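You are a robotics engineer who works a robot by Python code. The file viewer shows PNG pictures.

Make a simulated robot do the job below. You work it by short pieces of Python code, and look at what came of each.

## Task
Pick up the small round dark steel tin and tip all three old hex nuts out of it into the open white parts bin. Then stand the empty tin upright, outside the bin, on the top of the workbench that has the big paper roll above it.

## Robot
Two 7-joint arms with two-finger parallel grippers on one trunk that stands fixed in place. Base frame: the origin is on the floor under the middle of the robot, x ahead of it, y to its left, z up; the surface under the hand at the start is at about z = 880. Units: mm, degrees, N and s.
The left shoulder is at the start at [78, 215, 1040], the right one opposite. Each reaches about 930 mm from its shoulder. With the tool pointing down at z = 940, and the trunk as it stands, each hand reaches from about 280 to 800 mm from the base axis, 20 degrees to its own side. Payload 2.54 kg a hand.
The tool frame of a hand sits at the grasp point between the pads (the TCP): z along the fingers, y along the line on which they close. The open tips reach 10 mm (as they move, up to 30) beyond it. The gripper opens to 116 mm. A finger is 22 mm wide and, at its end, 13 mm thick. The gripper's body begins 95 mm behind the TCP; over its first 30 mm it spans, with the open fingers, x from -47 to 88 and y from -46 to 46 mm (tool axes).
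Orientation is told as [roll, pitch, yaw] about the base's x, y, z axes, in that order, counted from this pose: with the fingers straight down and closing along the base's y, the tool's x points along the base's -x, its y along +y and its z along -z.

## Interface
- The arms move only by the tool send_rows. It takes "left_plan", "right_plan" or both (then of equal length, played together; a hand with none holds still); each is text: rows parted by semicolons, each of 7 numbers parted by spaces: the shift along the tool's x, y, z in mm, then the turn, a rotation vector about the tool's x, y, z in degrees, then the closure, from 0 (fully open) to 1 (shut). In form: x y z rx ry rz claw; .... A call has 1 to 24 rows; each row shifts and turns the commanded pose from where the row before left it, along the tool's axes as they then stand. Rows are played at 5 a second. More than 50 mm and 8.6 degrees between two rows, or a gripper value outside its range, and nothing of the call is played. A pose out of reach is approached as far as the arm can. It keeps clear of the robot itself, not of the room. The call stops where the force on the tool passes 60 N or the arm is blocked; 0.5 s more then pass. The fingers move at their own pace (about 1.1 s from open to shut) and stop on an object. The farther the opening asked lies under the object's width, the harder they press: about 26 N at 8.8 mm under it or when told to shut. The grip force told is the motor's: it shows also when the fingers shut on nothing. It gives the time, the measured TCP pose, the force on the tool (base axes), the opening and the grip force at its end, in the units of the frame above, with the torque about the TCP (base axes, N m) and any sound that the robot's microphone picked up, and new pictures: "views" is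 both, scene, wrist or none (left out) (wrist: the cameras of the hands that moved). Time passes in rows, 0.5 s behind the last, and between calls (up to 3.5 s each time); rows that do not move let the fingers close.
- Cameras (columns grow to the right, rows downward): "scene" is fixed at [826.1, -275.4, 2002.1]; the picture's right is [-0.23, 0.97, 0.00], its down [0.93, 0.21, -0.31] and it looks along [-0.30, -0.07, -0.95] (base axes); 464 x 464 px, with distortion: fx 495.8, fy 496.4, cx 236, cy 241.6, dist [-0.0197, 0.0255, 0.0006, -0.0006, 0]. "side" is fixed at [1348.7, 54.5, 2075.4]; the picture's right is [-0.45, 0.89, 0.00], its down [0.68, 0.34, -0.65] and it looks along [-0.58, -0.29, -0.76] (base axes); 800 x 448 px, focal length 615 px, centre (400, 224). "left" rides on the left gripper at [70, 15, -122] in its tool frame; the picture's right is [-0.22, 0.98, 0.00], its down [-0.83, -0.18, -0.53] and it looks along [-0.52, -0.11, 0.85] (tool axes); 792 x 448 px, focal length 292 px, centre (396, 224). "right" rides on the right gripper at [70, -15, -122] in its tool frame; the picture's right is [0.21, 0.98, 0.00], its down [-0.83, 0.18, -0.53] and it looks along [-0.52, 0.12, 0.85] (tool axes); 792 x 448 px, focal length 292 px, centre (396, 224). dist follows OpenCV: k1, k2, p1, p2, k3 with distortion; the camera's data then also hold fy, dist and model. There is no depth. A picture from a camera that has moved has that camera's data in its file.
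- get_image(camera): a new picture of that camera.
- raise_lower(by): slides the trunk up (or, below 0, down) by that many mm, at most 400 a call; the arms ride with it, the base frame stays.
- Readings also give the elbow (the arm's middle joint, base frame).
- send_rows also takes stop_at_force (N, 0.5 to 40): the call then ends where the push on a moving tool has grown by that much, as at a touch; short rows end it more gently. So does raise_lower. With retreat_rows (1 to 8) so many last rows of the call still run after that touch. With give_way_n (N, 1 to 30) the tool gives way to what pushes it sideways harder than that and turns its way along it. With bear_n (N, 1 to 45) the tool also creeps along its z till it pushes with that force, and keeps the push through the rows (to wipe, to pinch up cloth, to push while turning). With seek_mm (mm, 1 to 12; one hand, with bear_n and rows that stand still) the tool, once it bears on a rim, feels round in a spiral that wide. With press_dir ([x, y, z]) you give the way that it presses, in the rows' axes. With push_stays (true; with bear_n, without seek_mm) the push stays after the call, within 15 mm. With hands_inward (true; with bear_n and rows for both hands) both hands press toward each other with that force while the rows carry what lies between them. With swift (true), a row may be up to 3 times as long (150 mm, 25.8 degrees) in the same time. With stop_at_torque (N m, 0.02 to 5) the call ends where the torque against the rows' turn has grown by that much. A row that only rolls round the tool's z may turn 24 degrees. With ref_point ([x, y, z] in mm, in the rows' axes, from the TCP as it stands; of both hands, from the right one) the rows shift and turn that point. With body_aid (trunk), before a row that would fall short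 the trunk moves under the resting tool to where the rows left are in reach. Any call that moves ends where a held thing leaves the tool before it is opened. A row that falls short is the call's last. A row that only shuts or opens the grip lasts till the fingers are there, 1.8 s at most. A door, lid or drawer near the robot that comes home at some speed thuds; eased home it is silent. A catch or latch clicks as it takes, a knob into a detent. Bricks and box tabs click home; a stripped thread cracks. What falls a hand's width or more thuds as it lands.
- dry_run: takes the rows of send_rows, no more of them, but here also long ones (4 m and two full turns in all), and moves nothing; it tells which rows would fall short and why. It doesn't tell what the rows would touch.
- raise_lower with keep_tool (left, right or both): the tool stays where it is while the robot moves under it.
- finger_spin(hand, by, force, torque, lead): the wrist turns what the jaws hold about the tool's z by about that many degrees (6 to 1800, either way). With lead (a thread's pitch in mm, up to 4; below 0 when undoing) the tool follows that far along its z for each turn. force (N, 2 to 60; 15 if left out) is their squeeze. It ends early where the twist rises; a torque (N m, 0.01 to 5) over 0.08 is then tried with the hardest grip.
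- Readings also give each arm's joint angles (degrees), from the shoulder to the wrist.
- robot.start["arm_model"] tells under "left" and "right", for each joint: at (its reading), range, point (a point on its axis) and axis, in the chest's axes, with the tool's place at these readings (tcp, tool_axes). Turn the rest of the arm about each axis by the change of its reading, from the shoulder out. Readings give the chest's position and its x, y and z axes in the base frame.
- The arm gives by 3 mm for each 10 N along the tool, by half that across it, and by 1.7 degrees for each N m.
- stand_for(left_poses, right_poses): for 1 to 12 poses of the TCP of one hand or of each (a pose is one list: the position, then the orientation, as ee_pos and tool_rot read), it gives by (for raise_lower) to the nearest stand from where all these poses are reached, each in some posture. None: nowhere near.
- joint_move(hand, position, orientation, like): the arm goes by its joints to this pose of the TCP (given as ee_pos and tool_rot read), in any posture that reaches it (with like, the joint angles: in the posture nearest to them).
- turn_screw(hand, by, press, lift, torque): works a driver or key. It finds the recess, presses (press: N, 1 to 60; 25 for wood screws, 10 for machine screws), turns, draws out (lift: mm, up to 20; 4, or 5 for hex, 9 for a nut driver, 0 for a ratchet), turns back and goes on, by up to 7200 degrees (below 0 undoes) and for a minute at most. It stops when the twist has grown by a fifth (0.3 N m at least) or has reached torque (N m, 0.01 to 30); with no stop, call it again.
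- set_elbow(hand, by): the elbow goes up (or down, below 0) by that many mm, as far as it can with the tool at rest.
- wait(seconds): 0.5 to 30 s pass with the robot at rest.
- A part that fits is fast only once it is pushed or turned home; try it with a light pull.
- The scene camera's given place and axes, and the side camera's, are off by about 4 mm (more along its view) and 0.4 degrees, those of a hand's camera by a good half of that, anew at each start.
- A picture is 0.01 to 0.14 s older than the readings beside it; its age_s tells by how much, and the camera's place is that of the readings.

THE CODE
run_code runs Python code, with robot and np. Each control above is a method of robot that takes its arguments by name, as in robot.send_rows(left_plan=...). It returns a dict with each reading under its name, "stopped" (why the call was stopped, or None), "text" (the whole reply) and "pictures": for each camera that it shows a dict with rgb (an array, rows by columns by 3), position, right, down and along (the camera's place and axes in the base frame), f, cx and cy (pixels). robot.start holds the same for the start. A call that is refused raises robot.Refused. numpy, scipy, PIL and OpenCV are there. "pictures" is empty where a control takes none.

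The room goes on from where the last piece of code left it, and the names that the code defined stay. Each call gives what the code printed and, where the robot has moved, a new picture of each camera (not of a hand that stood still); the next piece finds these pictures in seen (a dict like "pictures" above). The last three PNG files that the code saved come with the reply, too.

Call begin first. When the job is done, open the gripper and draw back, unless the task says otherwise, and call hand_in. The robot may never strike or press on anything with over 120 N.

Request:
begin()

```text
The code runs in /workdir/runs/start0.
time_s: 0.0
left_ee_pos: [474.8, -77.3, 1251.6]
left_tool_rot: [-0.1, -0.1, 0.1]
left_wrist_force: [0.2, -0.1, 0.4]
left_ft_torque: [0.0, -0.01, -0.02]
left_opening: 115.9
left_grasp_force: 0.0
left_joint angles: [148.1, -9.8, -118.2, 38.0, -26.1, 115.2, -132.2]
left_elbow: [268.7, 136.4, 1323.3]
right_ee_pos: [330.1, -447.3, 1292.1]
right_tool_rot: [-0.1, 0.1, 0.1]
right_wrist_force: [-0.3, -0.2, 1.3]
right_ft_torque: [-0.03, 0.01, 0.0]
right_opening: 116.2
right_grasp_force: 0.0
right_joint angles: [160.3, -9.5, 102.7, 67.5, 23.7, 115.2, 114.0]
right_elbow: [202.5, -177.4, 1367.0]
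trunk travel left (down, up): [-276.0, 13.0]
chest position: [47.7, 0.1, 1039.4]
chest axes: [[1.0, 0.0002, 0.0], [-0.0002, 1.0, 0.0], [0.0, 0.0, 1.0]]
at 0 s; pictures: scene, right, left, side
```

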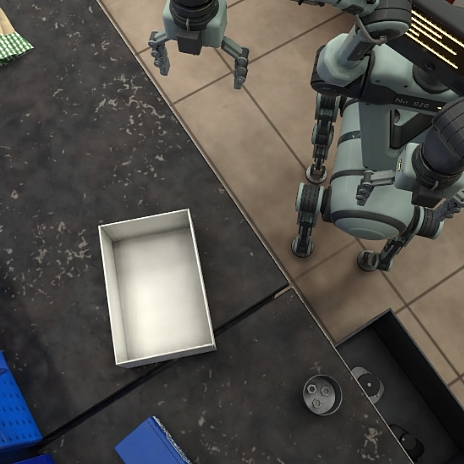

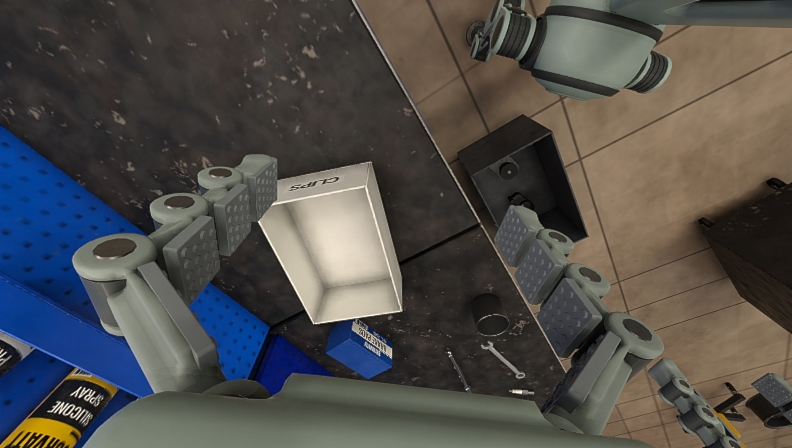

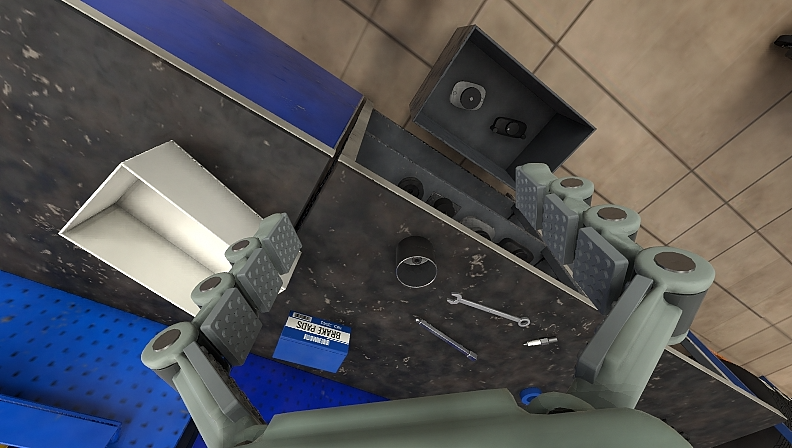

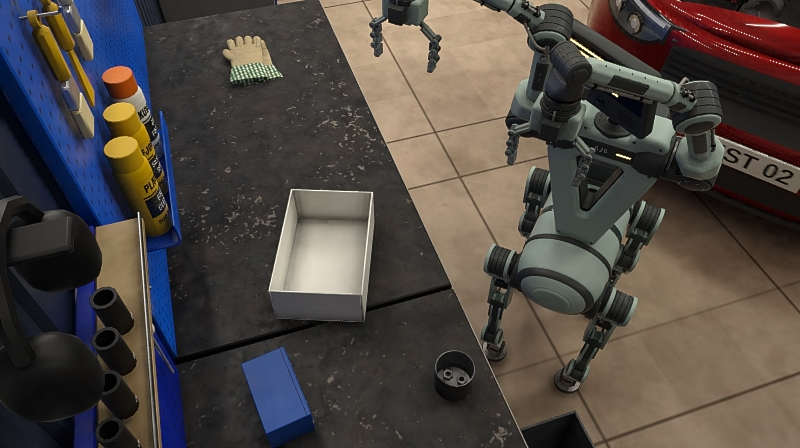

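```python
from PIL import Image
import cv2
print(robot.start.keys())
for k,v in robot.start['pictures'].items():
    print(k,{a:(b if a!='rgb' else b.shape) for a,b in v.items()})
print(robot.start['arm_model'])
def save(p,name,scale=2,crop=None):
    im=Image.fromarray(p['rgb'])
    if crop: im=im.crop(crop)
    im=im.resize((int(im.width*scale),int(im.height*scale)),Image.LANCZOS); im.save(name)
P=robot.start['pictures']
save(P['scene'],'a.png',2.5)
save(P['side'],'b.png',2)
save(P['left'],'c.png',2)
```

```text
dict_keys(['stopped', 'text', 'time_s', 'left_ee_pos', 'left_tool_rot', 'left_wrist_force', 'left_ft_torque', 'left_opening', 'left_grasp_force', 'left_joint angles', 'left_elbow', 'right_ee_pos', 'right_tool_rot', 'right_wrist_force', 'right_ft_torque', 'right_opening', 'right_grasp_force', 'right_joint angles', 'right_elbow', 'trunk travel left (down, up)', 'chest position', 'chest axes', 'pictures', 'arm_model'])
scene {'position': array([ 826.1, -275.4, 2002.1]), 'right': array([-0.2257,  0.9742,  0.    ]), 'down': array([ 0.9276,  0.2149, -0.3056]), 'along': array([-0.2977, -0.069 , -0.9522]), 'f': 495.8, 'cx': 236.0, 'cy': 241.6, 'fy': 496.4, 'dist': array([-0.0197,  0.0255,  0.0006, -0.0006,  0.    ]), 'model': 'radial', 'age_s': 0.119, 'rgb': (464, 464, 3)}
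right {'position': array([ 259.6, -462.5, 1414.3]), 'right': array([-0.2142,  0.9768, -0.001 ]), 'down': array([0.8254, 0.1816, 0.5346]), 'along': array([ 0.5224,  0.1137, -0.8451]), 'f': 291.6, 'cx': 396.0, 'cy': 224.0, 'age_s': 0.095, 'rgb': (448, 792, 3)}
left {'position': array([ 406. ,  -63.2, 1372.9]), 'right': array([ 0.2141,  0.9768, -0.0019]), 'down': array([ 0.8253, -0.1798,  0.5354]), 'along': array([ 0.5226, -0.1162, -0.8446]), 'f': 291.6, 'cx': 396.0, 'cy': 224.0, 'age_s': 0.122, 'rgb': (448, 792, 3)}
side {'position': array([1348.7,   54.5, 2075.4]), 'right': array([-0.4481,  0.894 ,  0.    ]), 'down': array([ 0.6787,  0.3401, -0.6509]), 'along': array([-0.5819, -0.2916, -0.7592]), 'f': 615.4, 'cx': 400.0, 'cy': 224.0, 'age_s': 0.097, 'rgb': (448, 800, 3)}
{'left': {'at': [148.1, -9.8, -118.17, 38.02, -26.08, 115.16, -132.22], 'range': [[-66.0, 170.0], [-23.0, 147.0], [-147.0, 147.0], [2.0, 144.0], [-164.0, 164.0], [-115.0, 115.0], [-172.0, 172.0]], 'point': [[30.0, 150.6, 0.0], [30.0, 215.0, 0.0], [84.7, 197.1, 87.8], [218.7, 138.0, 285.3], [286.2, 76.8, 347.9], [426.8, -77.9, 446.6], [426.9, -78.0, 391.6]], 'axis': [[0.0, -1.0, 0.0], [-0.849, 0.0, 0.5285], [-0.5208, 0.1703, -0.8365], [0.7909, 0.4652, -0.3976], [-0.6082, 0.6692, -0.4269], [0.74, 0.6726, -0.0001], [-0.0012, 0.0014, 1.0]], 'slides': [False, False, False, False, False, False, False], 'tcp': [427.1, -78.3, 211.6], 'tool_axes': [[-1.0, -0.0008, -0.0012], [-0.0008, 1.0, -0.0014], [0.0012, -0.0014, -1.0]]}, 'right': {'at': [160.27, -9.46, 102.69, 67.52, 23.66, 115.16, 113.96], 'range': [[-66.0, 170.0], [-23.0, 147.0], [-147.0, 147.0], [2.0, 144.0], [-164.0, 164.0], [-115.0, 115.0], [-172.0, 172.0]], 'point': [[30.0, -150.6, 0.0], [30.0, -215.0, 0.0], [65.0, -197.7, 97.5], [151.8, -176.7, 326.5],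 [196.0, -256.2, 389.4], [281.2, -447.3, 487.9], [281.2, -447.3, 432.9]], 'axis': [[0.0, -1.0, 0.0], [0.9413, 0.0, -0.3375], [0.3329, 0.1644, 0.9285], [0.9061, 0.2168, -0.3633], [0.3684, -0.8263, 0.4259], [0.9134, 0.4071, -0.0002], [0.0001, -0.0009, -1.0]], 'slides': [False, False, False, False, False, False, False], 'tcp': [281.2, -447.5, 252.9], 'tool_axes': [[-1.0, -0.001, -0.0001], [-0.001, 1.0, -0.0009], [0.0001, -0.0009, -1.0]]}}
at 0 s; pictures: a.png, b.png, c.png
```

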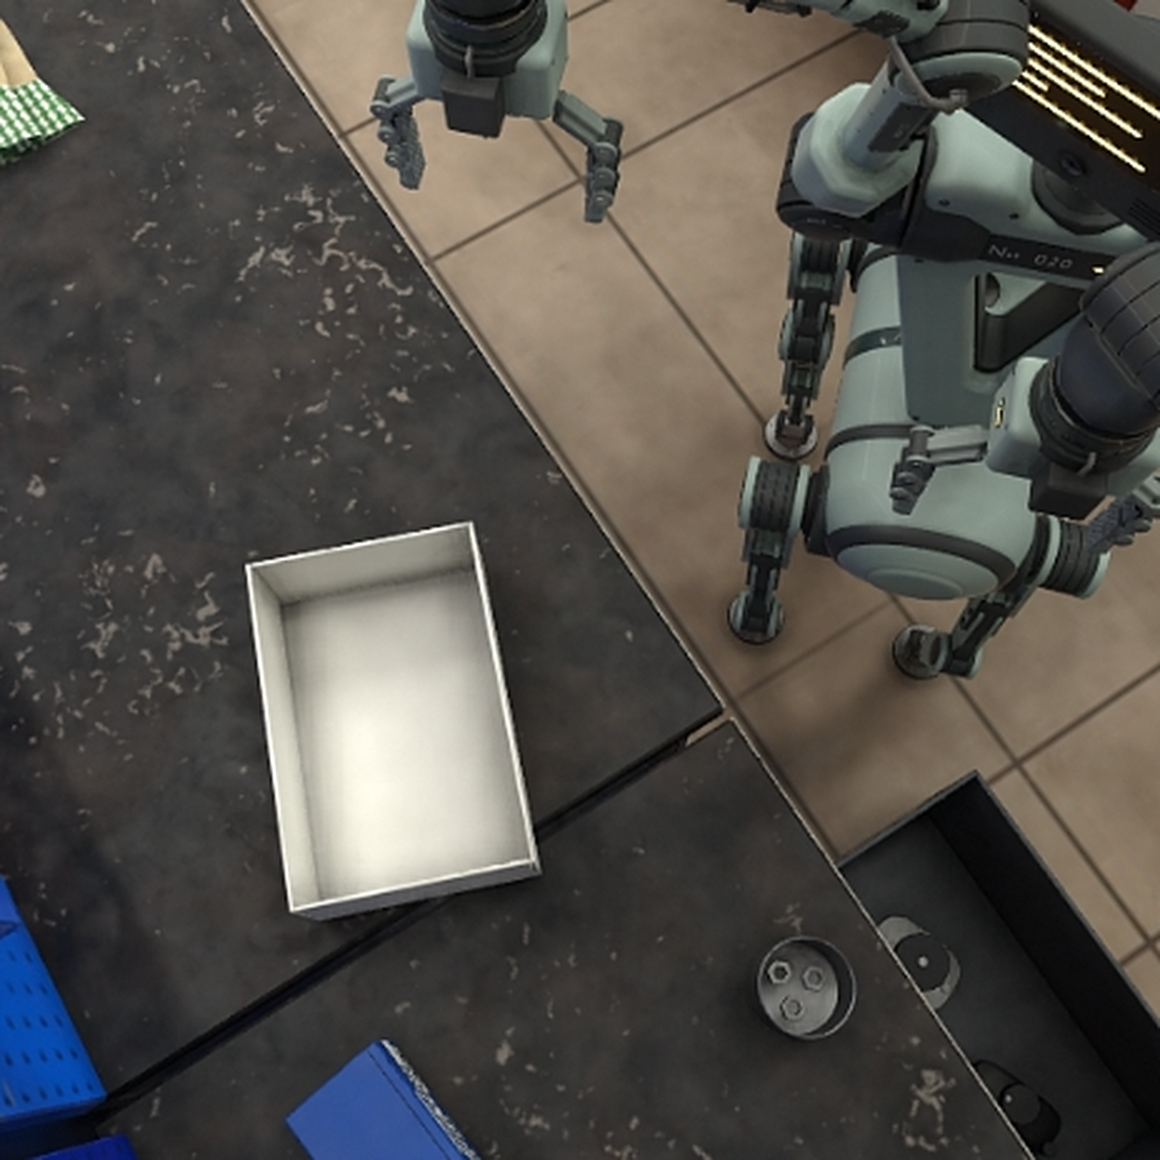

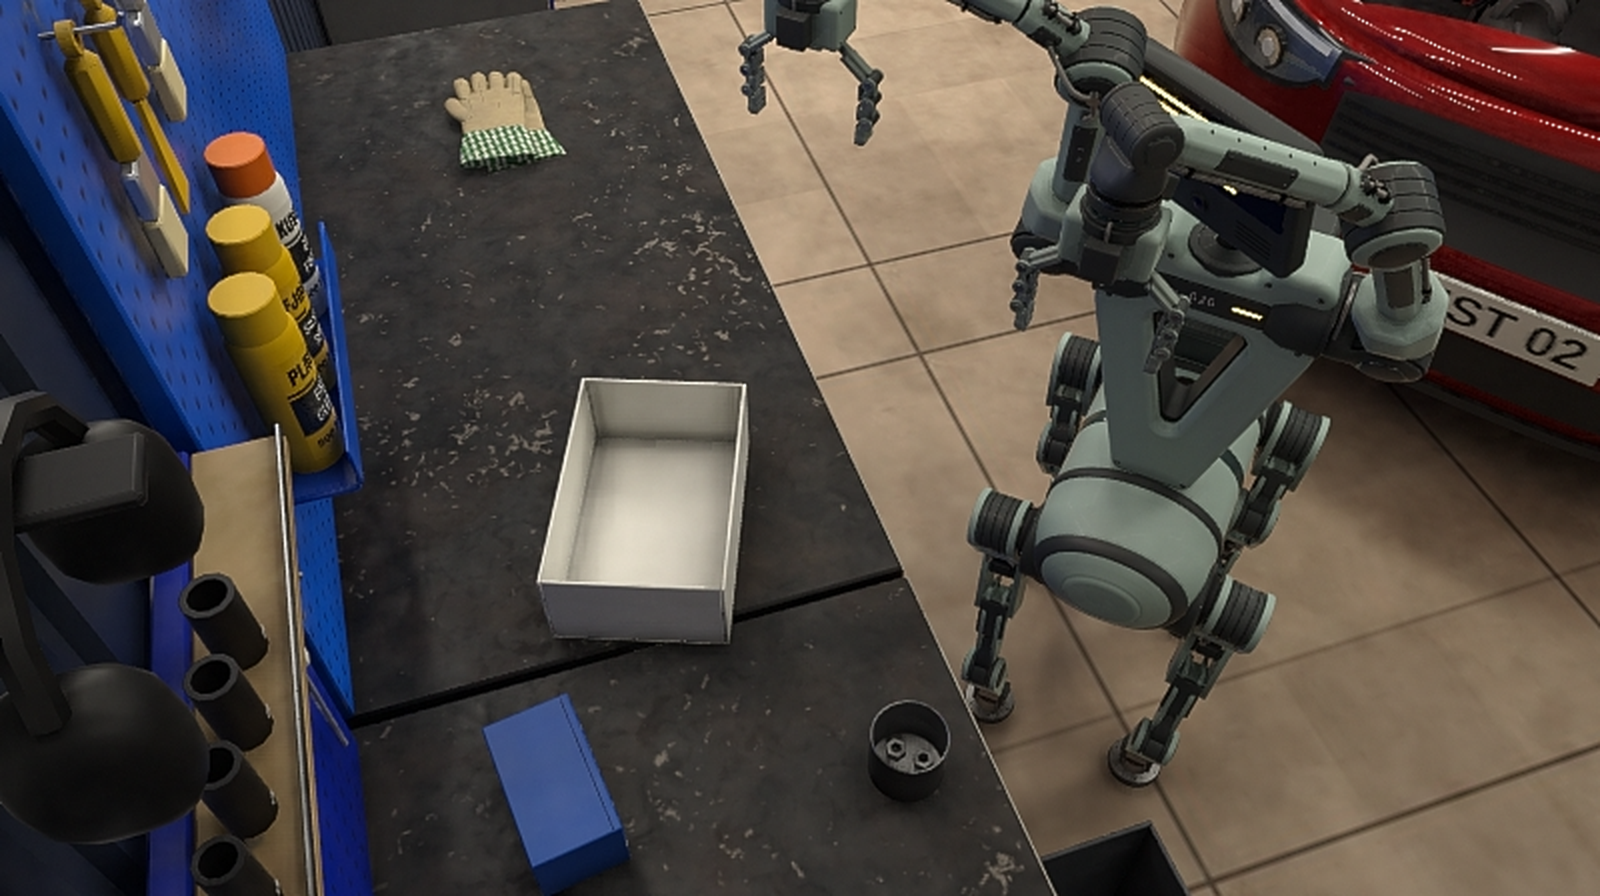

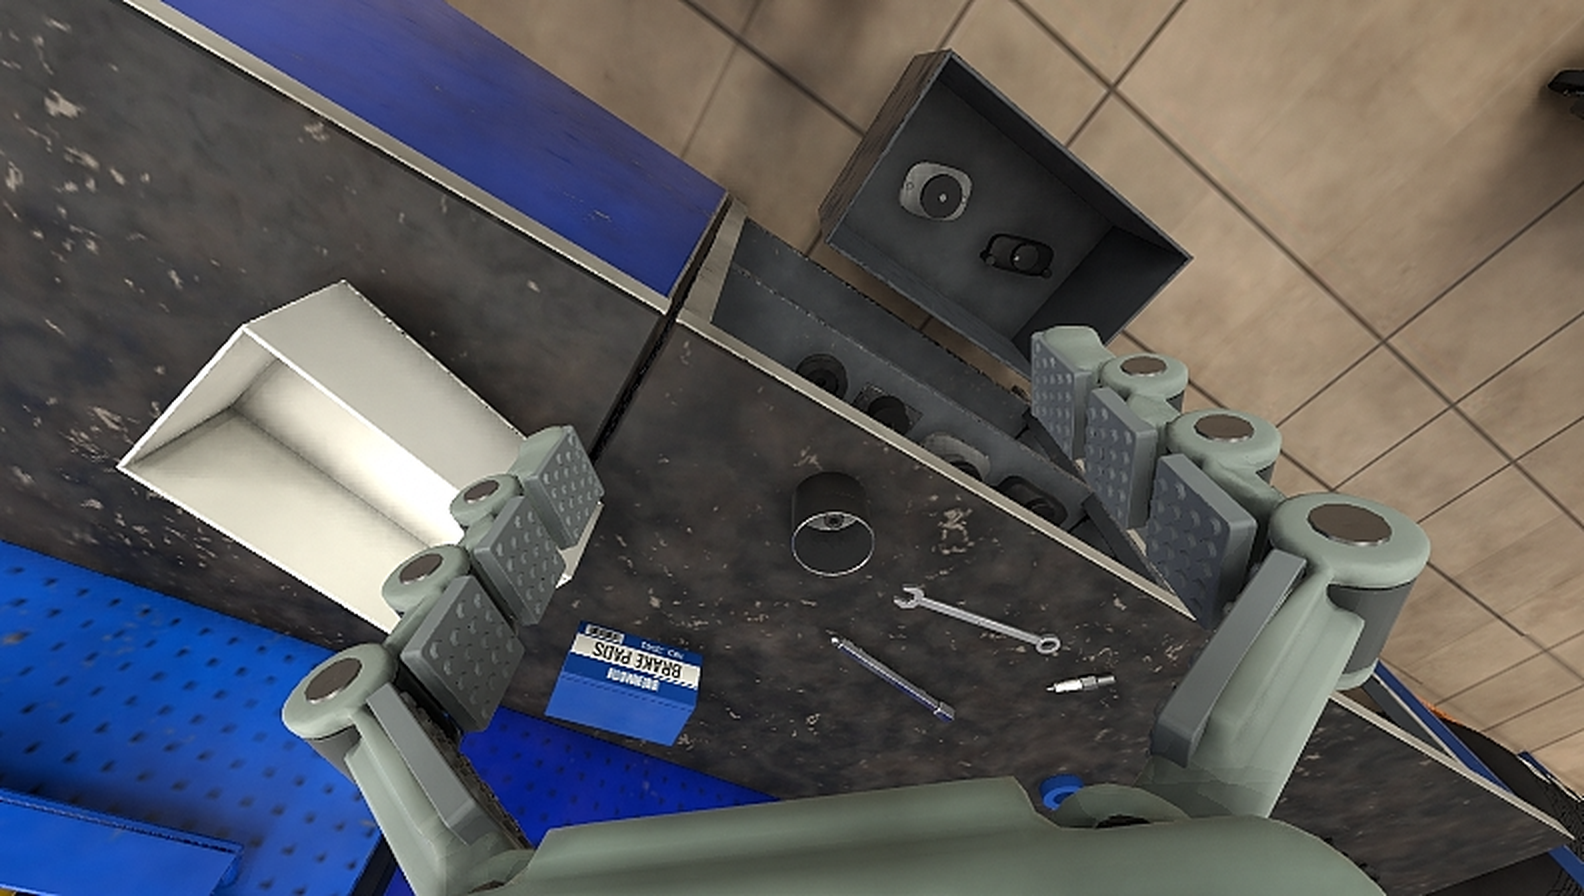

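```python
from scipy.spatial.transform import Rotation as Rot
np.set_printoptions(precision=1,suppress=True)
def ray(p,u,v):
    fy=p.get('fy',p['f'])
    if 'dist' in p:
        K=np.array([[p['f'],0,p['cx']],[0,fy,p['cy']],[0,0,1]])
        x,y=cv2.undistortPoints(np.array([[[u,v]]],float),K,np.array(p['dist'],float))[0,0]
    else: x,y=(u-p['cx'])/p['f'],(v-p['cy'])/fy
    d=np.array(p['along'])+x*np.array(p['right'])+y*np.array(p['down'])
    return np.array(p['position'],float),d/np.linalg.norm(d)
def onz(p,u,v,z):
    o,d=ray(p,u,v); return o+d*(z-o[2])/d[2]
def proj(p,X):
    X=np.array(X,float)-p['position']
    x,y,z=X@p['right'],X@p['down'],X@p['along']
    x/=z;y/=z
    if 'dist' in p:
        k1,k2,p1,p2,k3=p['dist']; r2=x*x+y*y; s=1+k1*r2+k2*r2*r2
        x,y=x*s+2*p1*x*y+p2*(r2+2*x*x), y*s+p1*(r2+2*y*y)+2*p2*x*y
    return np.array([p['cx']+p['f']*x,p['cy']+p.get('fy',p['f'])*y])
def tri(*obs):
    A=np.zeros((3,3));b=np.zeros(3);rs=[]
    for p,u,v in obs:
        o,d=ray(p,u,v);M=np.eye(3)-np.outer(d,d);A+=M;b+=M@o;rs.append((o,M))
    X=np.linalg.solve(A,b)
    return X,[round(float(np.linalg.norm(M@(X-o))),1) for o,M in rs]
S,D,L,R_=P['scene'],P['side'],P['left'],P['right']
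print('tin rim',tri((S,805/2.5,987/2.5),(D,909/2,738/2),(L,833/2,543/2),(R_,493,323)))
print('bin rim A',tri((S,247/2.5,566/2.5),(D,583/2,380/2),(L,120/2,466/2)))
print('bin rim B',tri((S,471/2.5,523/2.5),(D,745/2,384/2),(L,245/2,327/2)))
print('bin rim C',tri((S,535/2.5,861/2.5),(D,726/2,588/2),(R_,402,311)))
print('bin rim D',tri((S,292/2.5,910/2.5),(D,539/2,582/2),(R_,314,323)))
print('bench corner',tri((S,724/2.5,706/2.5),(D,899/2,567/2),(L,668/2,300/2)))
for uv in [(245,0),(724,706),(735,720),(1035,1160),(100,1100)]:
    print(uv,onz(S,uv[0]/2.5,uv[1]/2.5,880))
for uv in [(640,0),(290,55),(350,720),(1055,896),(370,896)]:
    print(uv,onz(D,uv[0]/2,uv[1]/2,880))
print(onz(L,1570/2,835/2,880))
```

```text
tin rim (array([ 777.7, -107.9,  947.9]), [2.2, 1.2, 4.4, 3.2])
bin rim A (array([ 543.7, -643.7,  992.7]), [1.4, 3.3, 4.1])
bin rim B (array([ 463.3, -463.7,  995. ]), [2.5, 3.3, 5.2])
bin rim C (array([ 729.8, -344.4,  992.7]), [2.2, 1.8, 2.4])
bin rim D (array([ 810.6, -524.3,  991.3]), [2.8, 1.5, 1.7])
bench corner (array([ 542.3, -212.3,  872.8]), [0.7, 6.3, 6.9])
(245, 0) [-135.7 -898.9  880. ]
(724, 706) [ 543.8 -213.4  880. ]
(735, 720) [ 554.5 -200.9  880. ]
(1035, 1160) [865.1 114.7 880. ]
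(100, 1100) [ 996.6 -660.6  880. ]
(640, 0) [ -415.3 -1162.3   880. ]
(290, 55) [   19.8 -1616.3   880. ]
(350, 720) [ 993.8 -664.7  880. ]
(1055, 896) [835.4  75.4 880. ]
(370, 896) [1134.7 -521.7  880. ]
[1764.8 1006.6  880. ]
at 0 s; pictures: none, as the robot has not moved
```

```python
R0=np.diag([-1.,1,-1])
def Rof(rpy): return Rot.from_euler('xyz',rpy,degrees=True).as_matrix()@R0
def rpyof(R): return Rot.from_matrix(R@R0.T).as_euler('xyz',degrees=True)
st=dict(robot.start)
claw={'left':0.,'right':0.}
def upd(r):
    for k,v in r.items():
        if k not in('pictures',): st[k]=v
    return r
def pose(h): return np.array(st[h+'_ee_pos'],float),Rof(st[h+'_tool_rot'])
def mkrows(p,R,way,c,step=30,ang=6):
    rows=[]
    for (p1,R1) in way:
        p1=np.array(p1,float)
        rv=Rot.from_matrix(R.T@R1).as_rotvec()
        n=int(max(1,np.ceil(np.linalg.norm(p1-p)/step),np.ceil(np.degrees(np.linalg.norm(rv))/ang)))
        dp=(p1-p)/n; dR=Rot.from_rotvec(rv/n).as_matrix()
        for i in range(n):
            rows.append(list(R.T@dp)+list(np.degrees(rv/n))+[c]); R=R@dR
        p=p1
    return rows
def txt(rows): return '; '.join(' '.join('%.3f'%x for x in r) for r in rows)
def show(h):
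    print(h,'pos',st[h+'_ee_pos'],'rot',st[h+'_tool_rot'],'F',st[h+'_wrist_force'],'T',st[h+'_ft_torque'],'open',st[h+'_opening'],'grip',st[h+'_grasp_force'],'\n  q',st[h+'_joint angles'],'elbow',st[h+'_elbow'],'chest',st['chest position'],'stopped',st['stopped'])
def dry(h,way,step=45,ang=8):
    p,R=pose(h); rows=mkrows(p,R,way,claw[h],step,ang)
    if len(rows)>24: rows=mkrows(p,R,way,claw[h],4000,170)
    r=robot.dry_run(**{h+'_plan':txt(rows)}); print(r['text']); return r
def go(h,way,step=30,ang=6,**kw):
    p,R=pose(h); rows=mkrows(p,R,way,claw[h],step,ang)
    for i in range(0,len(rows),24):
        r=upd(robot.send_rows(**{h+'_plan':txt(rows[i:i+24])},**kw))
        if r['stopped']: print(r['text']);break
    show(h); return r
dry('right',[((330,-447,1330),Rof([0,-75,-45]))])
dry('left',[((475,-77,1300),Rof([0,-75,-20]))])
```

```text
right hand would fall short: row 2 (row 2: the arm would meet the robot's body; short by 1.0 mm and 3.0 degrees; another posture of the arm reaches the last pose; with body_aid the robot looks for a place from which the rows are in reach)
every row is in reach
at 0 s; pictures: scene, side
```

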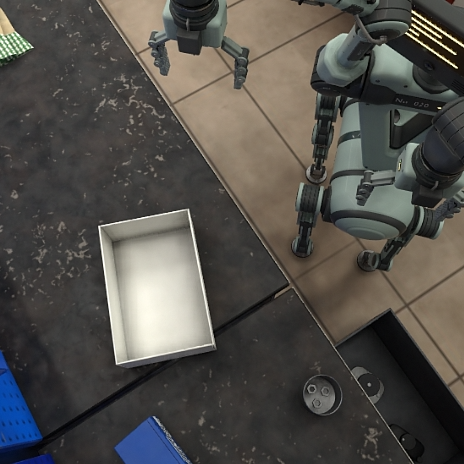

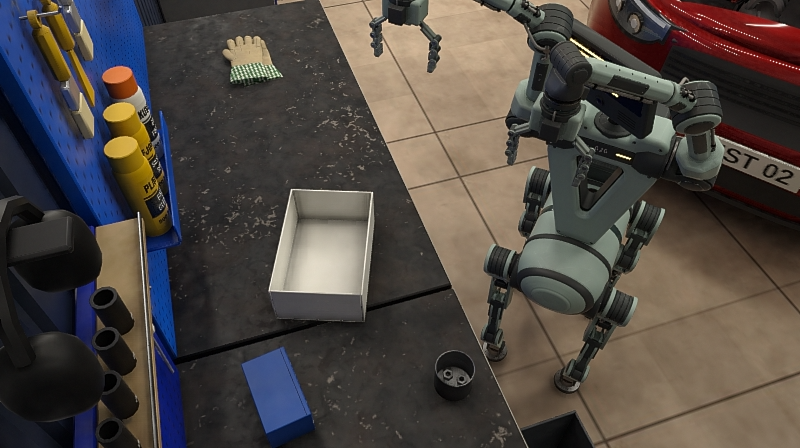

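```python
w=[((600,-110,1380),Rof([0,-72,-25]))]
r=dry('left',w)
if 'every row' in r['text']:
    r=go('left',w)
    p=robot.get_image(camera='left')['pictures']['left']; look1=p
    Image.fromarray(p['rgb'][::-1,::-1]).resize((1584,896),Image.LANCZOS).save('a.png')
```

```text
every row is in reach
left pos [600.7, -109.5, 1378.8] rot [-0.2, -72.1, -24.9] F [0.4, -0.4, -0.1] T [0.01, -0.01, -0.01] open 115.9 grip 0.1 
  q [157.1, 10.4, -113.1, 75.4, -73.2, 45.3, -131.0] elbow [222.1, 260.5, 1355.5] chest [47.7, 0.2, 1039.1] stopped None
at 3 s; pictures: scene, left, side, a.png
```

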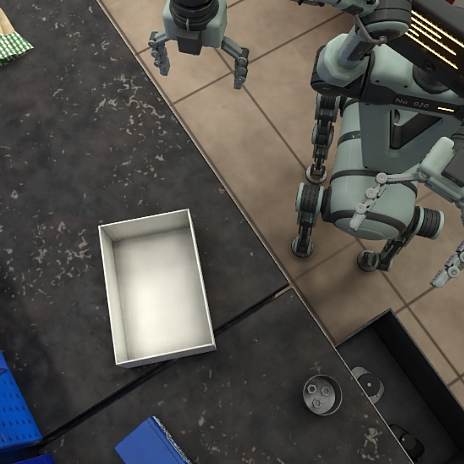

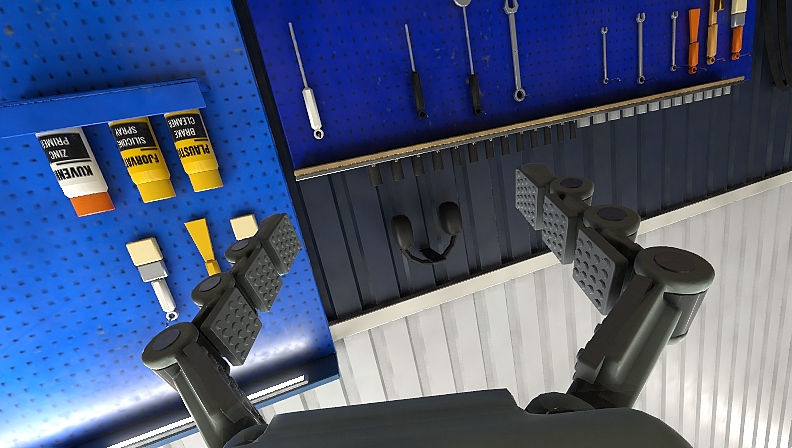

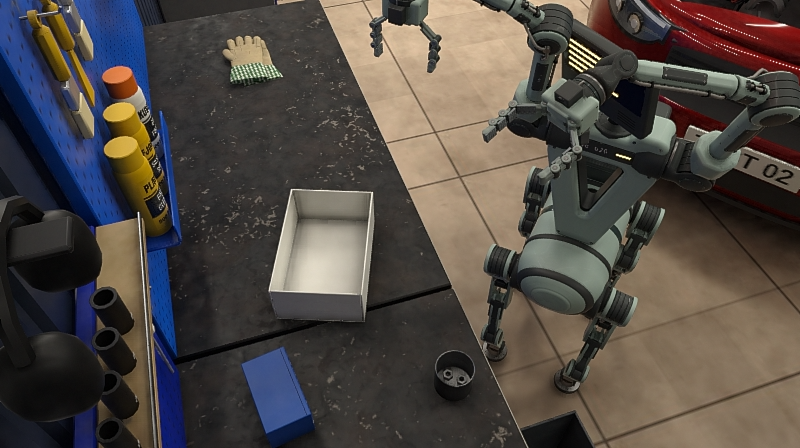

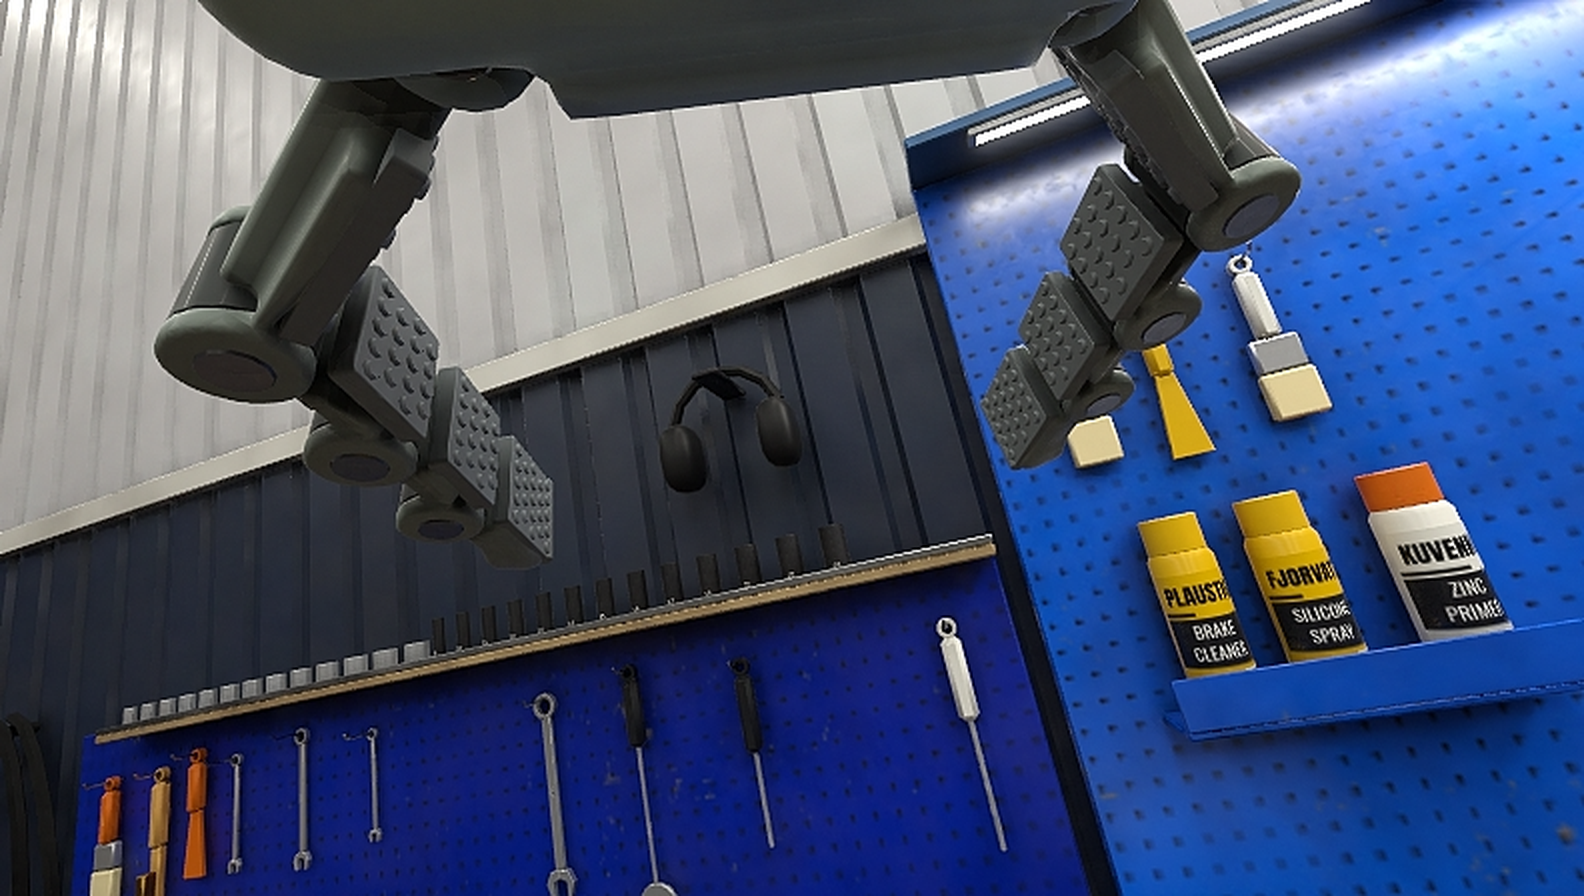

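```python
w=[((560,-160,1400),Rof([0,-68,-65]))]
r=dry('left',w)
if 'every row' in r['text']:
    r=go('left',w)
    p=robot.get_image(camera='left')['pictures']['left']; look2=p
    Image.fromarray(p['rgb'][::-1,::-1]).resize((1584,896),Image.LANCZOS).save('a.png')
```

```text
left hand would fall short: row 6 (row 6: joint 7 at its end (1 is at the shoulder); short by 8.0 mm and 4.0 degrees; another posture of the arm reaches the last pose; with body_aid the robot looks for a place from which the rows are in reach)
at 3 s; pictures: scene, side
```

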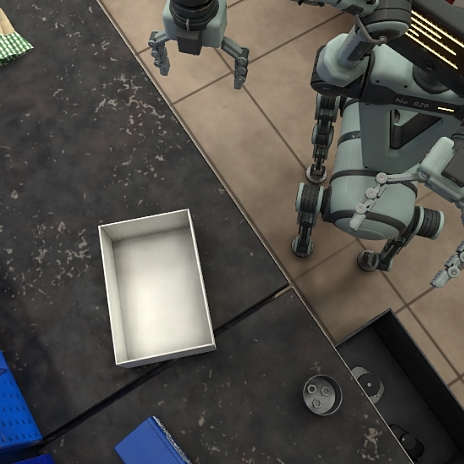

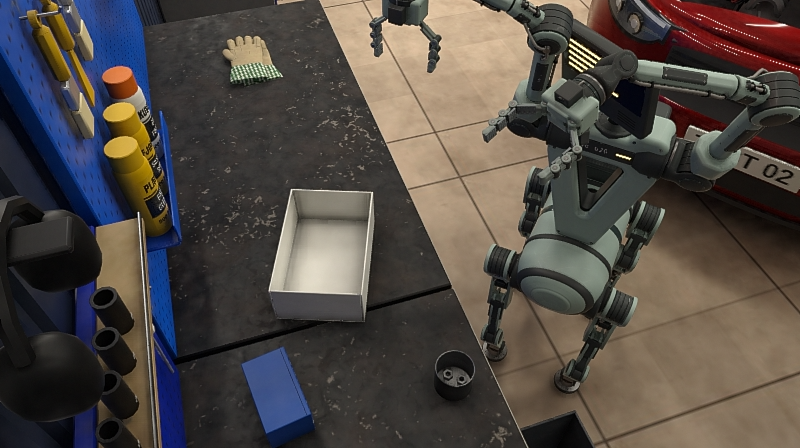

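```python
for w in ([((600,-150,1400),Rof([0,-70,-55]))],[((600,-150,1400),Rof([0,-70,-48]))]):
    r=dry('left',w)
    if 'every row' in r['text']:
        r=go('left',w)
        p=robot.get_image(camera='left')['pictures']['left']; look2=p
        Image.fromarray(p['rgb'][::-1,::-1]).resize((1584,896),Image.LANCZOS).save('a.png')
        break
```

```text
every row is in reach
left pos [600.0, -150.6, 1399.9] rot [-0.2, -69.8, -54.6] F [-0.3, 0.7, 0.3] T [-0.03, 0.0, 0.02] open 115.9 grip 0.2 
  q [132.8, 11.0, -79.4, 58.8, -66.4, 55.4, -172.6] elbow [331.7, 262.7, 1277.6] chest [47.8, 0.3, 1039.3] stopped None
at 5 s; pictures: scene, left, side, a.png
```

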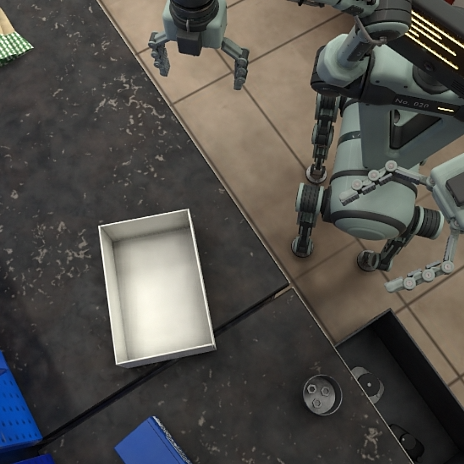

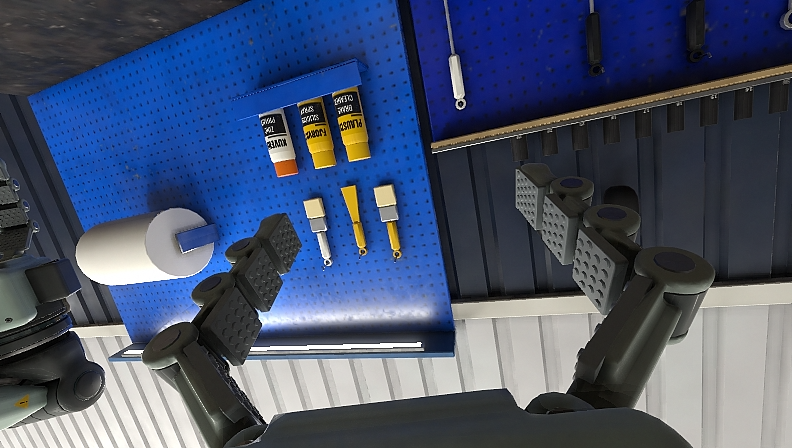

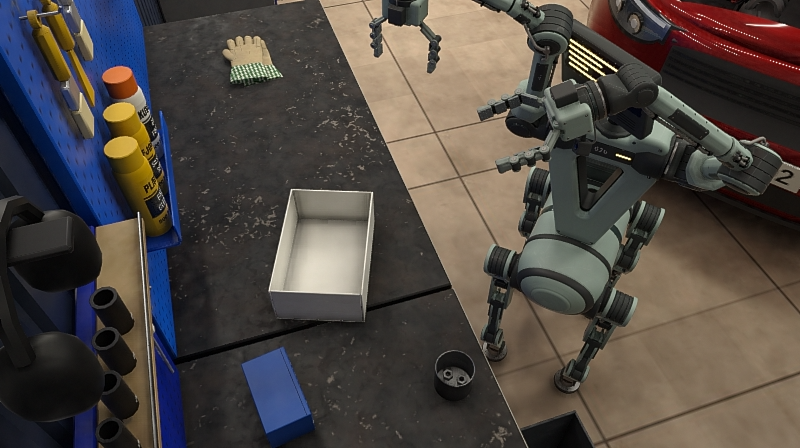

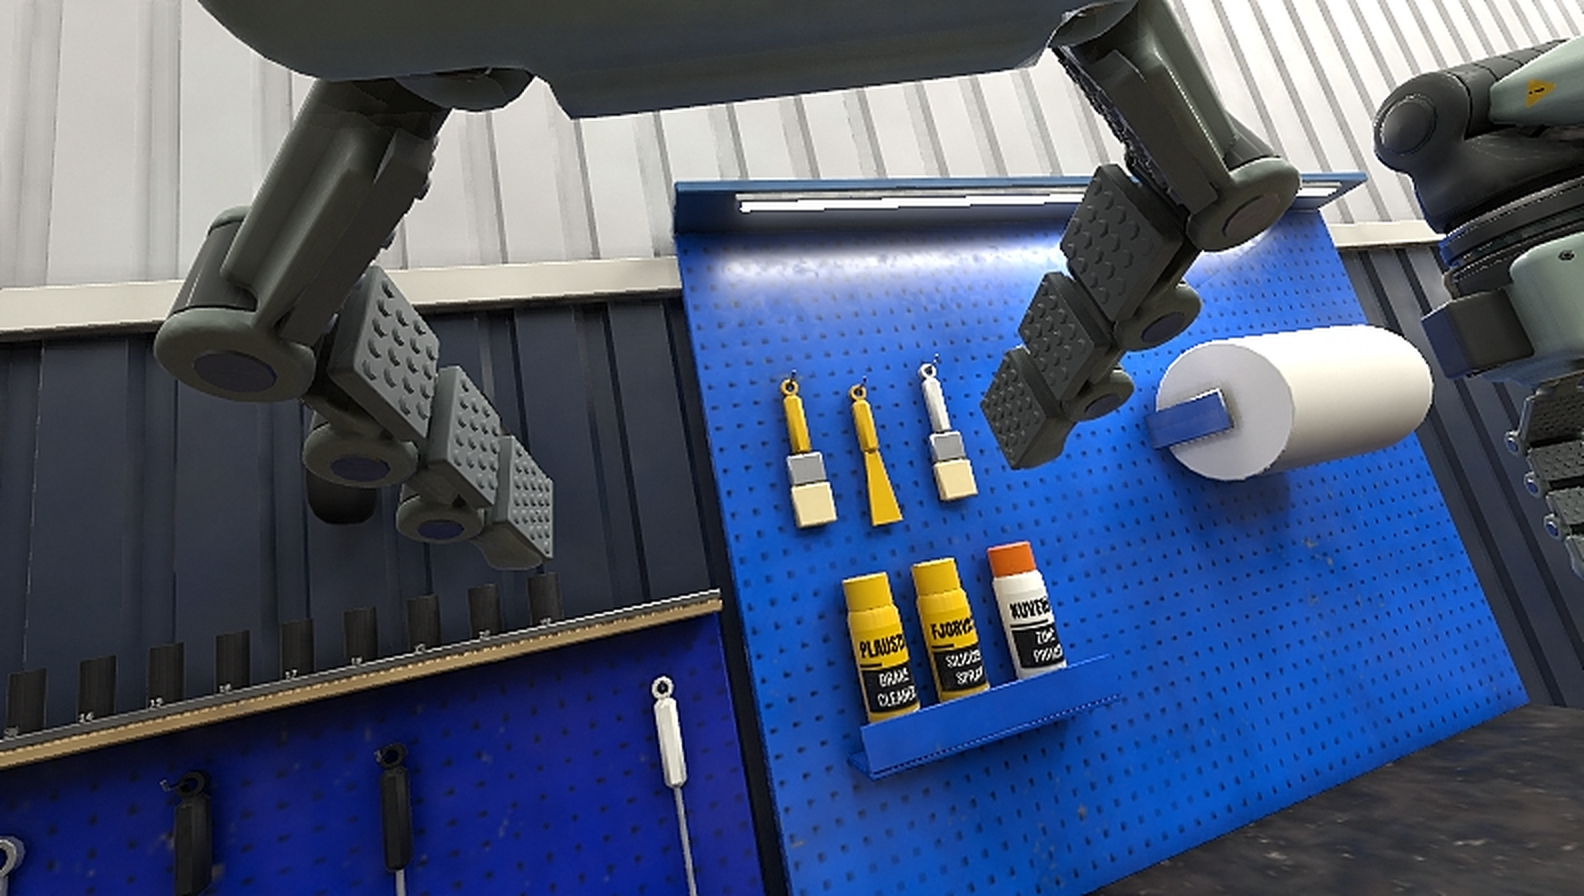

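```python
w=[((600,-60,1360),Rof([0,-55,-25])),((560,200,1250),Rof([0,0,-10]))]
r=dry('left',w)
if 'every row' in r['text']:
    r=go('left',w)
AM=robot.start['arm_model']
def fk(h,q,chest=None):
    m=AM[h]; ch=np.array(st['chest position'] if chest is None else chest,float)
    Rm=np.eye(3); t=np.zeros(3); pts=[];axs=[]
    for i in range(7):
        a=np.array(m['axis'][i],float);a/=np.linalg.norm(a); p=np.array(m['point'][i],float)
        pts.append(Rm@p+t+ch); axs.append(Rm@a)
        Ri=Rot.from_rotvec(a*np.radians(q[i]-m['at'][i])).as_matrix()
        t=Rm@(p-Ri@p)+t; Rm=Rm@Ri
    return Rm@np.array(m['tcp'])+t+ch, Rm@np.array(m['tool_axes']).T, np.array(pts), np.array(axs)
p,R,pts,_=fk('left',st['left_joint angles']); print(p,rpyof(R),pts)
```

```text
every row is in reach
left pos [561.2, 198.1, 1249.6] rot [-0.1, -0.2, -10.5] F [0.0, 0.6, -0.1] T [0.02, 0.01, -0.03] open 115.9 grip 0.1 
  q [148.2, 13.0, -138.1, 42.7, -33.0, 115.2, -172.5] elbow [270.9, 280.0, 1326.0] chest [47.7, 0.1, 1039.7] stopped None
[ 561.2  198.6 1250.3] [ -0.2  -0.2 -10.4] [[  77.7  150.7 1039.7]
 [  77.7  215.1 1039.7]
 [ 131.6  238.7 1126.6]
 [ 271.7  280.8 1324.3]
 [ 361.7  263.3 1386. ]
 [ 560.5  199.5 1485.2]
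 [ 560.7  199.3 1430.2]]
at 8 s; pictures: scene, left, side
```

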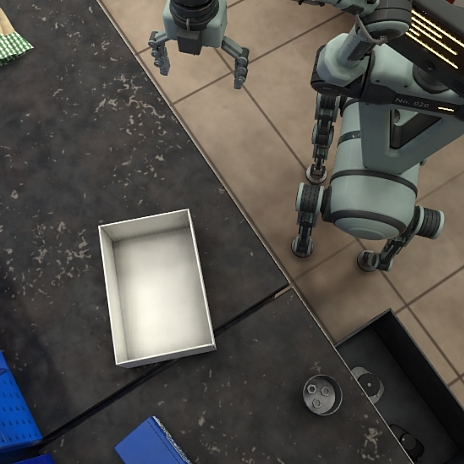

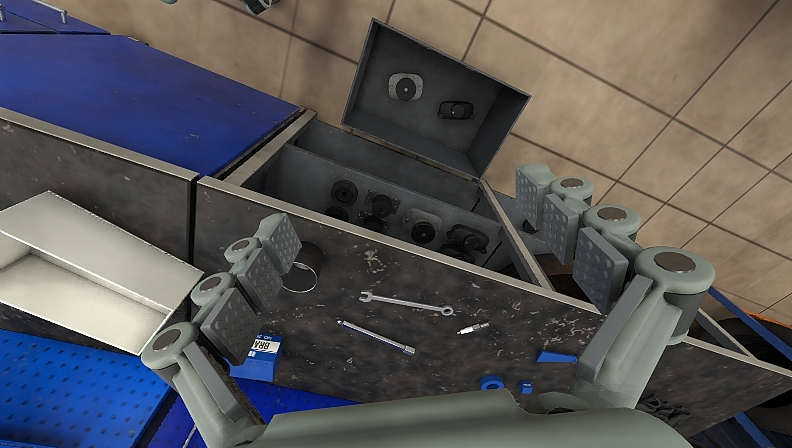

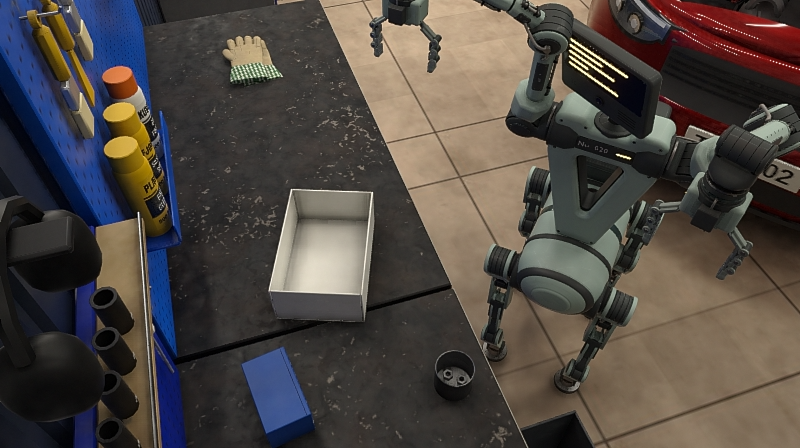

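```python
from scipy.optimize import least_squares
def Rh(psi,al,phi=0):
    ps,a=np.radians([psi,al])
    z=np.array([np.cos(a)*np.cos(ps),np.cos(a)*np.sin(ps),-np.sin(a)]); x=np.array([np.sin(a)*np.cos(ps),np.sin(a)*np.sin(ps),np.cos(a)])
    return np.column_stack([x,np.cross(z,x),z])@Rot.from_euler('z',phi,degrees=True).as_matrix()
def ik(h,p,R,q0,wq=0.0,chest=None,iters=60):
    rg=np.array(AM[h]['range']); q=np.clip(np.array(q0,float),rg[:,0],rg[:,1])
    for it in range(iters):
        pp,RR,pts,axs=fk(h,q,chest)
        e=np.r_[np.array(p)-pp,300*Rot.from_matrix(R@RR.T).as_rotvec()]
        if np.linalg.norm(e)<0.3: break
        J=np.vstack([np.cross(axs,pp-pts).T,300*axs.T])
        dq=np.degrees(J.T@np.linalg.solve(J@J.T+100*np.eye(6),e))
        m=np.abs(dq).max()
        if m>20:dq*=20/m
        q=np.clip(q+dq,rg[:,0],rg[:,1])
    return q,np.linalg.norm(e),pts
rng=np.random.default_rng(0)
def sols(h,p,R,n=60):
    rg=np.array(AM[h]['range']);out=[]
    for i in range(n):
        q,e,pts=ik(h,p,R,rng.uniform(rg[:,0],rg[:,1]))
        if e<1: out.append((q,pts[3]))
    out.sort(key=lambda s:(s[0][5]>0,s[1][2]))
    return out
for nm,p,R in [('grasp',(778,-108,920),Rh(10,25)),('pour0',(637,-494,1080),Rh(-20,25)),('place',(356,-792,920),Rh(-60,25))]:
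    print(nm,rpyof(R))
    for q,el in sols('right',p,R,50): print('  ',q,el)
```

```text
grasp [   0.   65. -170.]
   [ 40.4 -11.3  -0.5  94.9  -1.6 -71.  172. ] [ 315.2 -146.   791.2]
   [ 40.4 -11.3  -0.5  94.9  -1.6 -71.  172. ] [ 315.2 -146.   791.2]
   [ 40.4 -11.3  -0.5  94.9  -1.6 -71.  172. ] [ 315.2 -146.   791.2]
   [  42.2    3.2  -14.3   95.     6.6  -70.3 -172. ] [ 327.2 -229.3  793.8]
   [ 41.5 -23.   11.   94.9  -8.1 -70.  159.3] [306.9 -81.6 810.3]
   [ 41.5 -23.   11.   94.9  -8.1 -70.  159.3] [306.9 -81.6 810.3]
   [  52.4   23.4  -38.3   95.    18.2  -65.3 -147.6] [ 345.8 -342.5  853.3]
   [  73.7   36.7  -70.9   95.    27.1  -56.1 -123. ] [ 359.8 -408.8  964.2]
   [  77.3   37.6  -76.    95.    28.   -54.7 -119.6] [ 361.1 -412.8  981.1]
   [ 125.6   19.7 -147.    95.    23.9  -31.2  -56.6] [ 358.2 -322.7 1220.2]
   [  49.3   19.3  -32.4   94.9 -164.    66.8   27. ] [ 341.9 -320.4  834.9]
   [  66.4   34.   -60.5   94.9 -155.    59.1   49.8] [ 356.6 -396.   928.8]
   [  86.1   38.5  -88.    95.  -150.3   51.2   68.2] [ 363.5 -417.1 1021.2]
   [  95.9   37.9 -101.3   95.  -149.2   47.3   77.2] [ 364.9 -414.3 1065.3]
   [ 108.3   34.2 -118.7   95.  -149.    41.6   90.7] [ 364.9 -397.2 1124.5]
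   [ 125.6   19.7 -147.    95.  -156.    31.2  123.4] [ 358.3 -322.6 1220.2]
pour0 [  0.  65. 160.]
   [ 62.8   2.   34.3 108.2 -12.8 -98.2 151.6] [ 395.9 -238.7  894.6]
   [  52.2   69.5  -19.   108.2   42.6  -77.8 -141.1] [ 191.  -540.4  975.8]
   [ 77.9 -13.9  52.7 108.2 -30.2 -89.8 130.6] [ 416.1 -146.1  979.4]
   [  56.1   72.6  -25.1  108.2   44.4  -75.4 -138.6] [ 181.5 -546.3  991.7]
   [ 83.1 -17.3  58.6 108.2 -34.4 -86.5 125.4] [ 415.7 -126.9 1009. ]
   [  85.5   80.1  -61.4  108.2   49.3  -67.9 -131.1] [ 155.5 -556.7 1043.2]
   [  99.4   81.   -76.9  108.2   50.3  -66.  -129.4] [ 150.  -557.6 1056.2]
   [ 92.1 -21.6  68.8 108.2 -40.3 -80.6 117.6] [ 409.6 -103.6 1059.1]
   [ 111.8   81.2  -90.6  108.2   51.1  -64.5 -128. ] [ 145.8 -557.7 1066.7]
   [ -66.    98.8   87.   108.2   51.3  -64.2 -127.8] [ 145.  -557.7 1068.6]
   [ -60.8   98.9   81.2  108.2   51.6  -63.5 -127.2] [ 143.4 -557.7 1072.9]
   [ 96.4 -22.9  73.6 108.2 -42.7 -77.7 114.3] [ 404.9  -96.3 1082. ]
   [ -45.8   99.6   64.6  108.2   52.5  -61.5 -125.4] [ 138.4 -557.  1086.7]
   [ 160.5   75.5 -146.7  108.2   55.   -55.5 -120.3] [ 126.3 -551.  1126.7]
   [ 160.7   75.4 -147.   108.2   55.1  -55.4 -120.2] [ 126.1 -550.9 1127.4]
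   [ -5.  140.1  -8.1 108.2  55.3 -23.7 -87. ] [ 120.4 -441.4 1303.9]
   [153.4  -6.  137.7 108.2 -57.9 -29.   68.1] [ 247.7 -191.8 1345.5]
   [155.2  -3.9 140.  108.2 -57.  -26.6  64.8] [ 238.4 -204.1 1351.1]
   [  49.3   32.    13.1  108.2 -164.    97.2    5.3] [ 313.5 -404.2  862.3]
   [  48.2   36.2   10.5  108.2 -160.5   95.9    9.5] [ 299.9 -424.4  867.5]
   [  46.9   42.9    6.1  108.2 -155.1   93.2   16.1] [ 277.4 -454.9  880.2]
   [ 64.9  -0.9  37.1 108.2 164.   97.2 -32.1] [ 401.6 -221.3  905.8]
   [ 89.7 -20.6  66.1 108.2 141.1  82.1 -60.5] [ 411.8 -108.7 1046.1]
   [  91.1   80.6  -67.7  108.2 -130.3   67.1   49.6] [ 153.2 -557.1 1048.8]
   [  93.2   80.7  -70.   108.2 -130.1   66.8   49.9] [ 152.3 -557.3 1050.7]
   [  99.5   81.   -77.1  108.2 -129.6   66.    50.6] [ 150.  -557.5 1056.4]
   [ 111.7   81.2  -90.5  108.2 -128.9   64.5   52. ] [ 145.9 -557.7 1066.6]
   [ 142.    79.6 -124.4  108.2 -126.9   60.2   55.7] [ 135.6 -556.1 1095.5]
   [ -19.4  104.6   33.2  108.2 -124.9   55.5   59.8] [ 126.3 -550.9 1127.2]
   [  -8.5  111.9   16.7  108.2 -122.7   48.5   65.6] [ 116.8 -537.4 1171.5]
   [  -4.5  120.5    6.5  108.2 -121.3   40.9   72.4] [ 111.7 -515.3 1217.1]
   [128.4 -22.2 109.  108.2 124.6  54.5 -87.3] [ 341.3 -100.  1240.3]
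place [  0.  65. 120.]
   [ 18.8  28.5  63.2 109.9   4.  -78.9 172. ] [ 182.6 -397.6  759.5]
   [   2.9   35.8   60.5  109.9   11.2  -76.8 -172. ] [ 101.3 -433.5  766.7]
   [   2.9   35.8   60.5  109.9   11.3  -76.8 -172. ] [ 101.2 -433.6  766.7]
   [  -3.3   38.6   60.1  109.9   13.8  -75.5 -166.2] [  72.6 -446.6  776.6]
   [ 32.6  22.7  67.3 109.9  -2.8 -79.  157.7] [ 254.5 -367.1  778. ]
   [ 37.   21.1  68.9 109.9  -5.  -78.7 153.1] [ 276.1 -358.2  788.7]
   [ 41.9  19.4  70.8 109.9  -7.3 -78.2 147.9] [ 299.1 -348.9  803.2]
   [ 42.   19.4  70.8 109.9  -7.4 -78.1 147.8] [ 299.5 -348.7  803.5]
   [ -15.    43.6   60.4  109.9   18.   -72.6 -155.7] [  24.7 -469.   804.1]
   [ 42.4  19.2  71.  109.9  -7.6 -78.1 147.4] [ 301.3 -348.   804.8]
   [ -16.1   44.1   60.5  109.9   18.3  -72.4 -154.9] [  20.9 -470.8  806.9]
   [ -21.4   46.2   61.1  109.9   19.9  -70.9 -150.4] [   2.7 -479.6  822.4]
   [ -31.9   49.9   63.1  109.9   22.5  -68.  -142.3] [ -26.6 -494.1  855.1]
   [ 56.8  15.3  77.1 109.9 -14.1 -75.3 132.7] [ 358.2 -326.1  861.2]
   [ 61.   14.4  79.1 109.9 -15.8 -74.2 128.4] [ 371.6 -321.2  880.9]
   [ 132.5  125.7 -112.2  109.9   25.4  -63.6 -131.5] [ -56.6 -509.9  906.1]
   [ 129.7  125.1 -111.2  109.9   25.7  -62.8 -129.7] [ -60.6 -512.   915.2]
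   [ -55.6   56.    70.8  109.9   26.4  -61.3 -126.4] [ -67.  -515.7  932.6]
   [ 76.5  12.5  86.6 109.9 -21.5 -69.2 112.8] [ 406.  -310.4  962.1]
   [ -66.    57.8   75.2  109.9   27.4  -58.6 -120.1] [ -75.7 -521.4  965.8]
   [ 78.7  12.4  87.8 109.9 -22.2 -68.4 110.6] [ 408.9 -309.6  974.5]
   [ 75.4 120.2 -86.1 109.9  27.9 -49.  -97.7] [ -75.8 -527.4 1081.2]
   [ 10.5 132.9 -61.5 109.9  10.7 -34.1 -39.6] [  46.1 -483.5 1262.8]
   [170.   38.7 119.9 109.9  -4.2 -33.1  -7.5] [ 133.1 -447.2 1296.3]
   [170.   38.7 119.9 109.9  -4.2 -33.1  -7.5] [ 133.1 -447.2 1296.3]
   [-12.  142.2 -60.2 109.9  -5.8 -33.3  -4.1] [ 142.8 -443.  1297.8]
   [-14.9 143.6 -60.4 109.9  -8.1 -33.6   0.9] [ 157.1 -436.8 1299.2]
   [ 170.   138.5 -119.9  109.9 -163.7   73.9   19.8] [  44.1 -459.9  791.2]
   [ 155.9  132.8 -118.4  109.9 -159.4   70.2   31.7] [  -5.4 -483.6  830.4]
   [ 147.8  130.  -116.8  109.9 -157.4   67.9   37.9] [ -27.3 -494.5  856.1]
   [ -43.6   53.3   66.4  109.9 -155.2   64.6   45.9] [ -50.5 -506.6  893.5]
   [  77.4  120.2  -87.1  109.9 -152.    49.5   81.1] [ -77.  -527.5 1075.2]
   [  40.3  124.3  -70.1  109.9 -156.8   40.5  107.3] [ -34.6 -514.7 1182.7]
   [ 128.4   20.7  110.7  109.9  153.1   45.8 -123.4] [ 333.4 -356.3 1233.4]
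   [ 136.2   23.7  113.5  109.9  155.2   42.3 -133.7] [ 300.2 -372.2 1260.2]
at 8 s; pictures: none, as the robot has not moved
```

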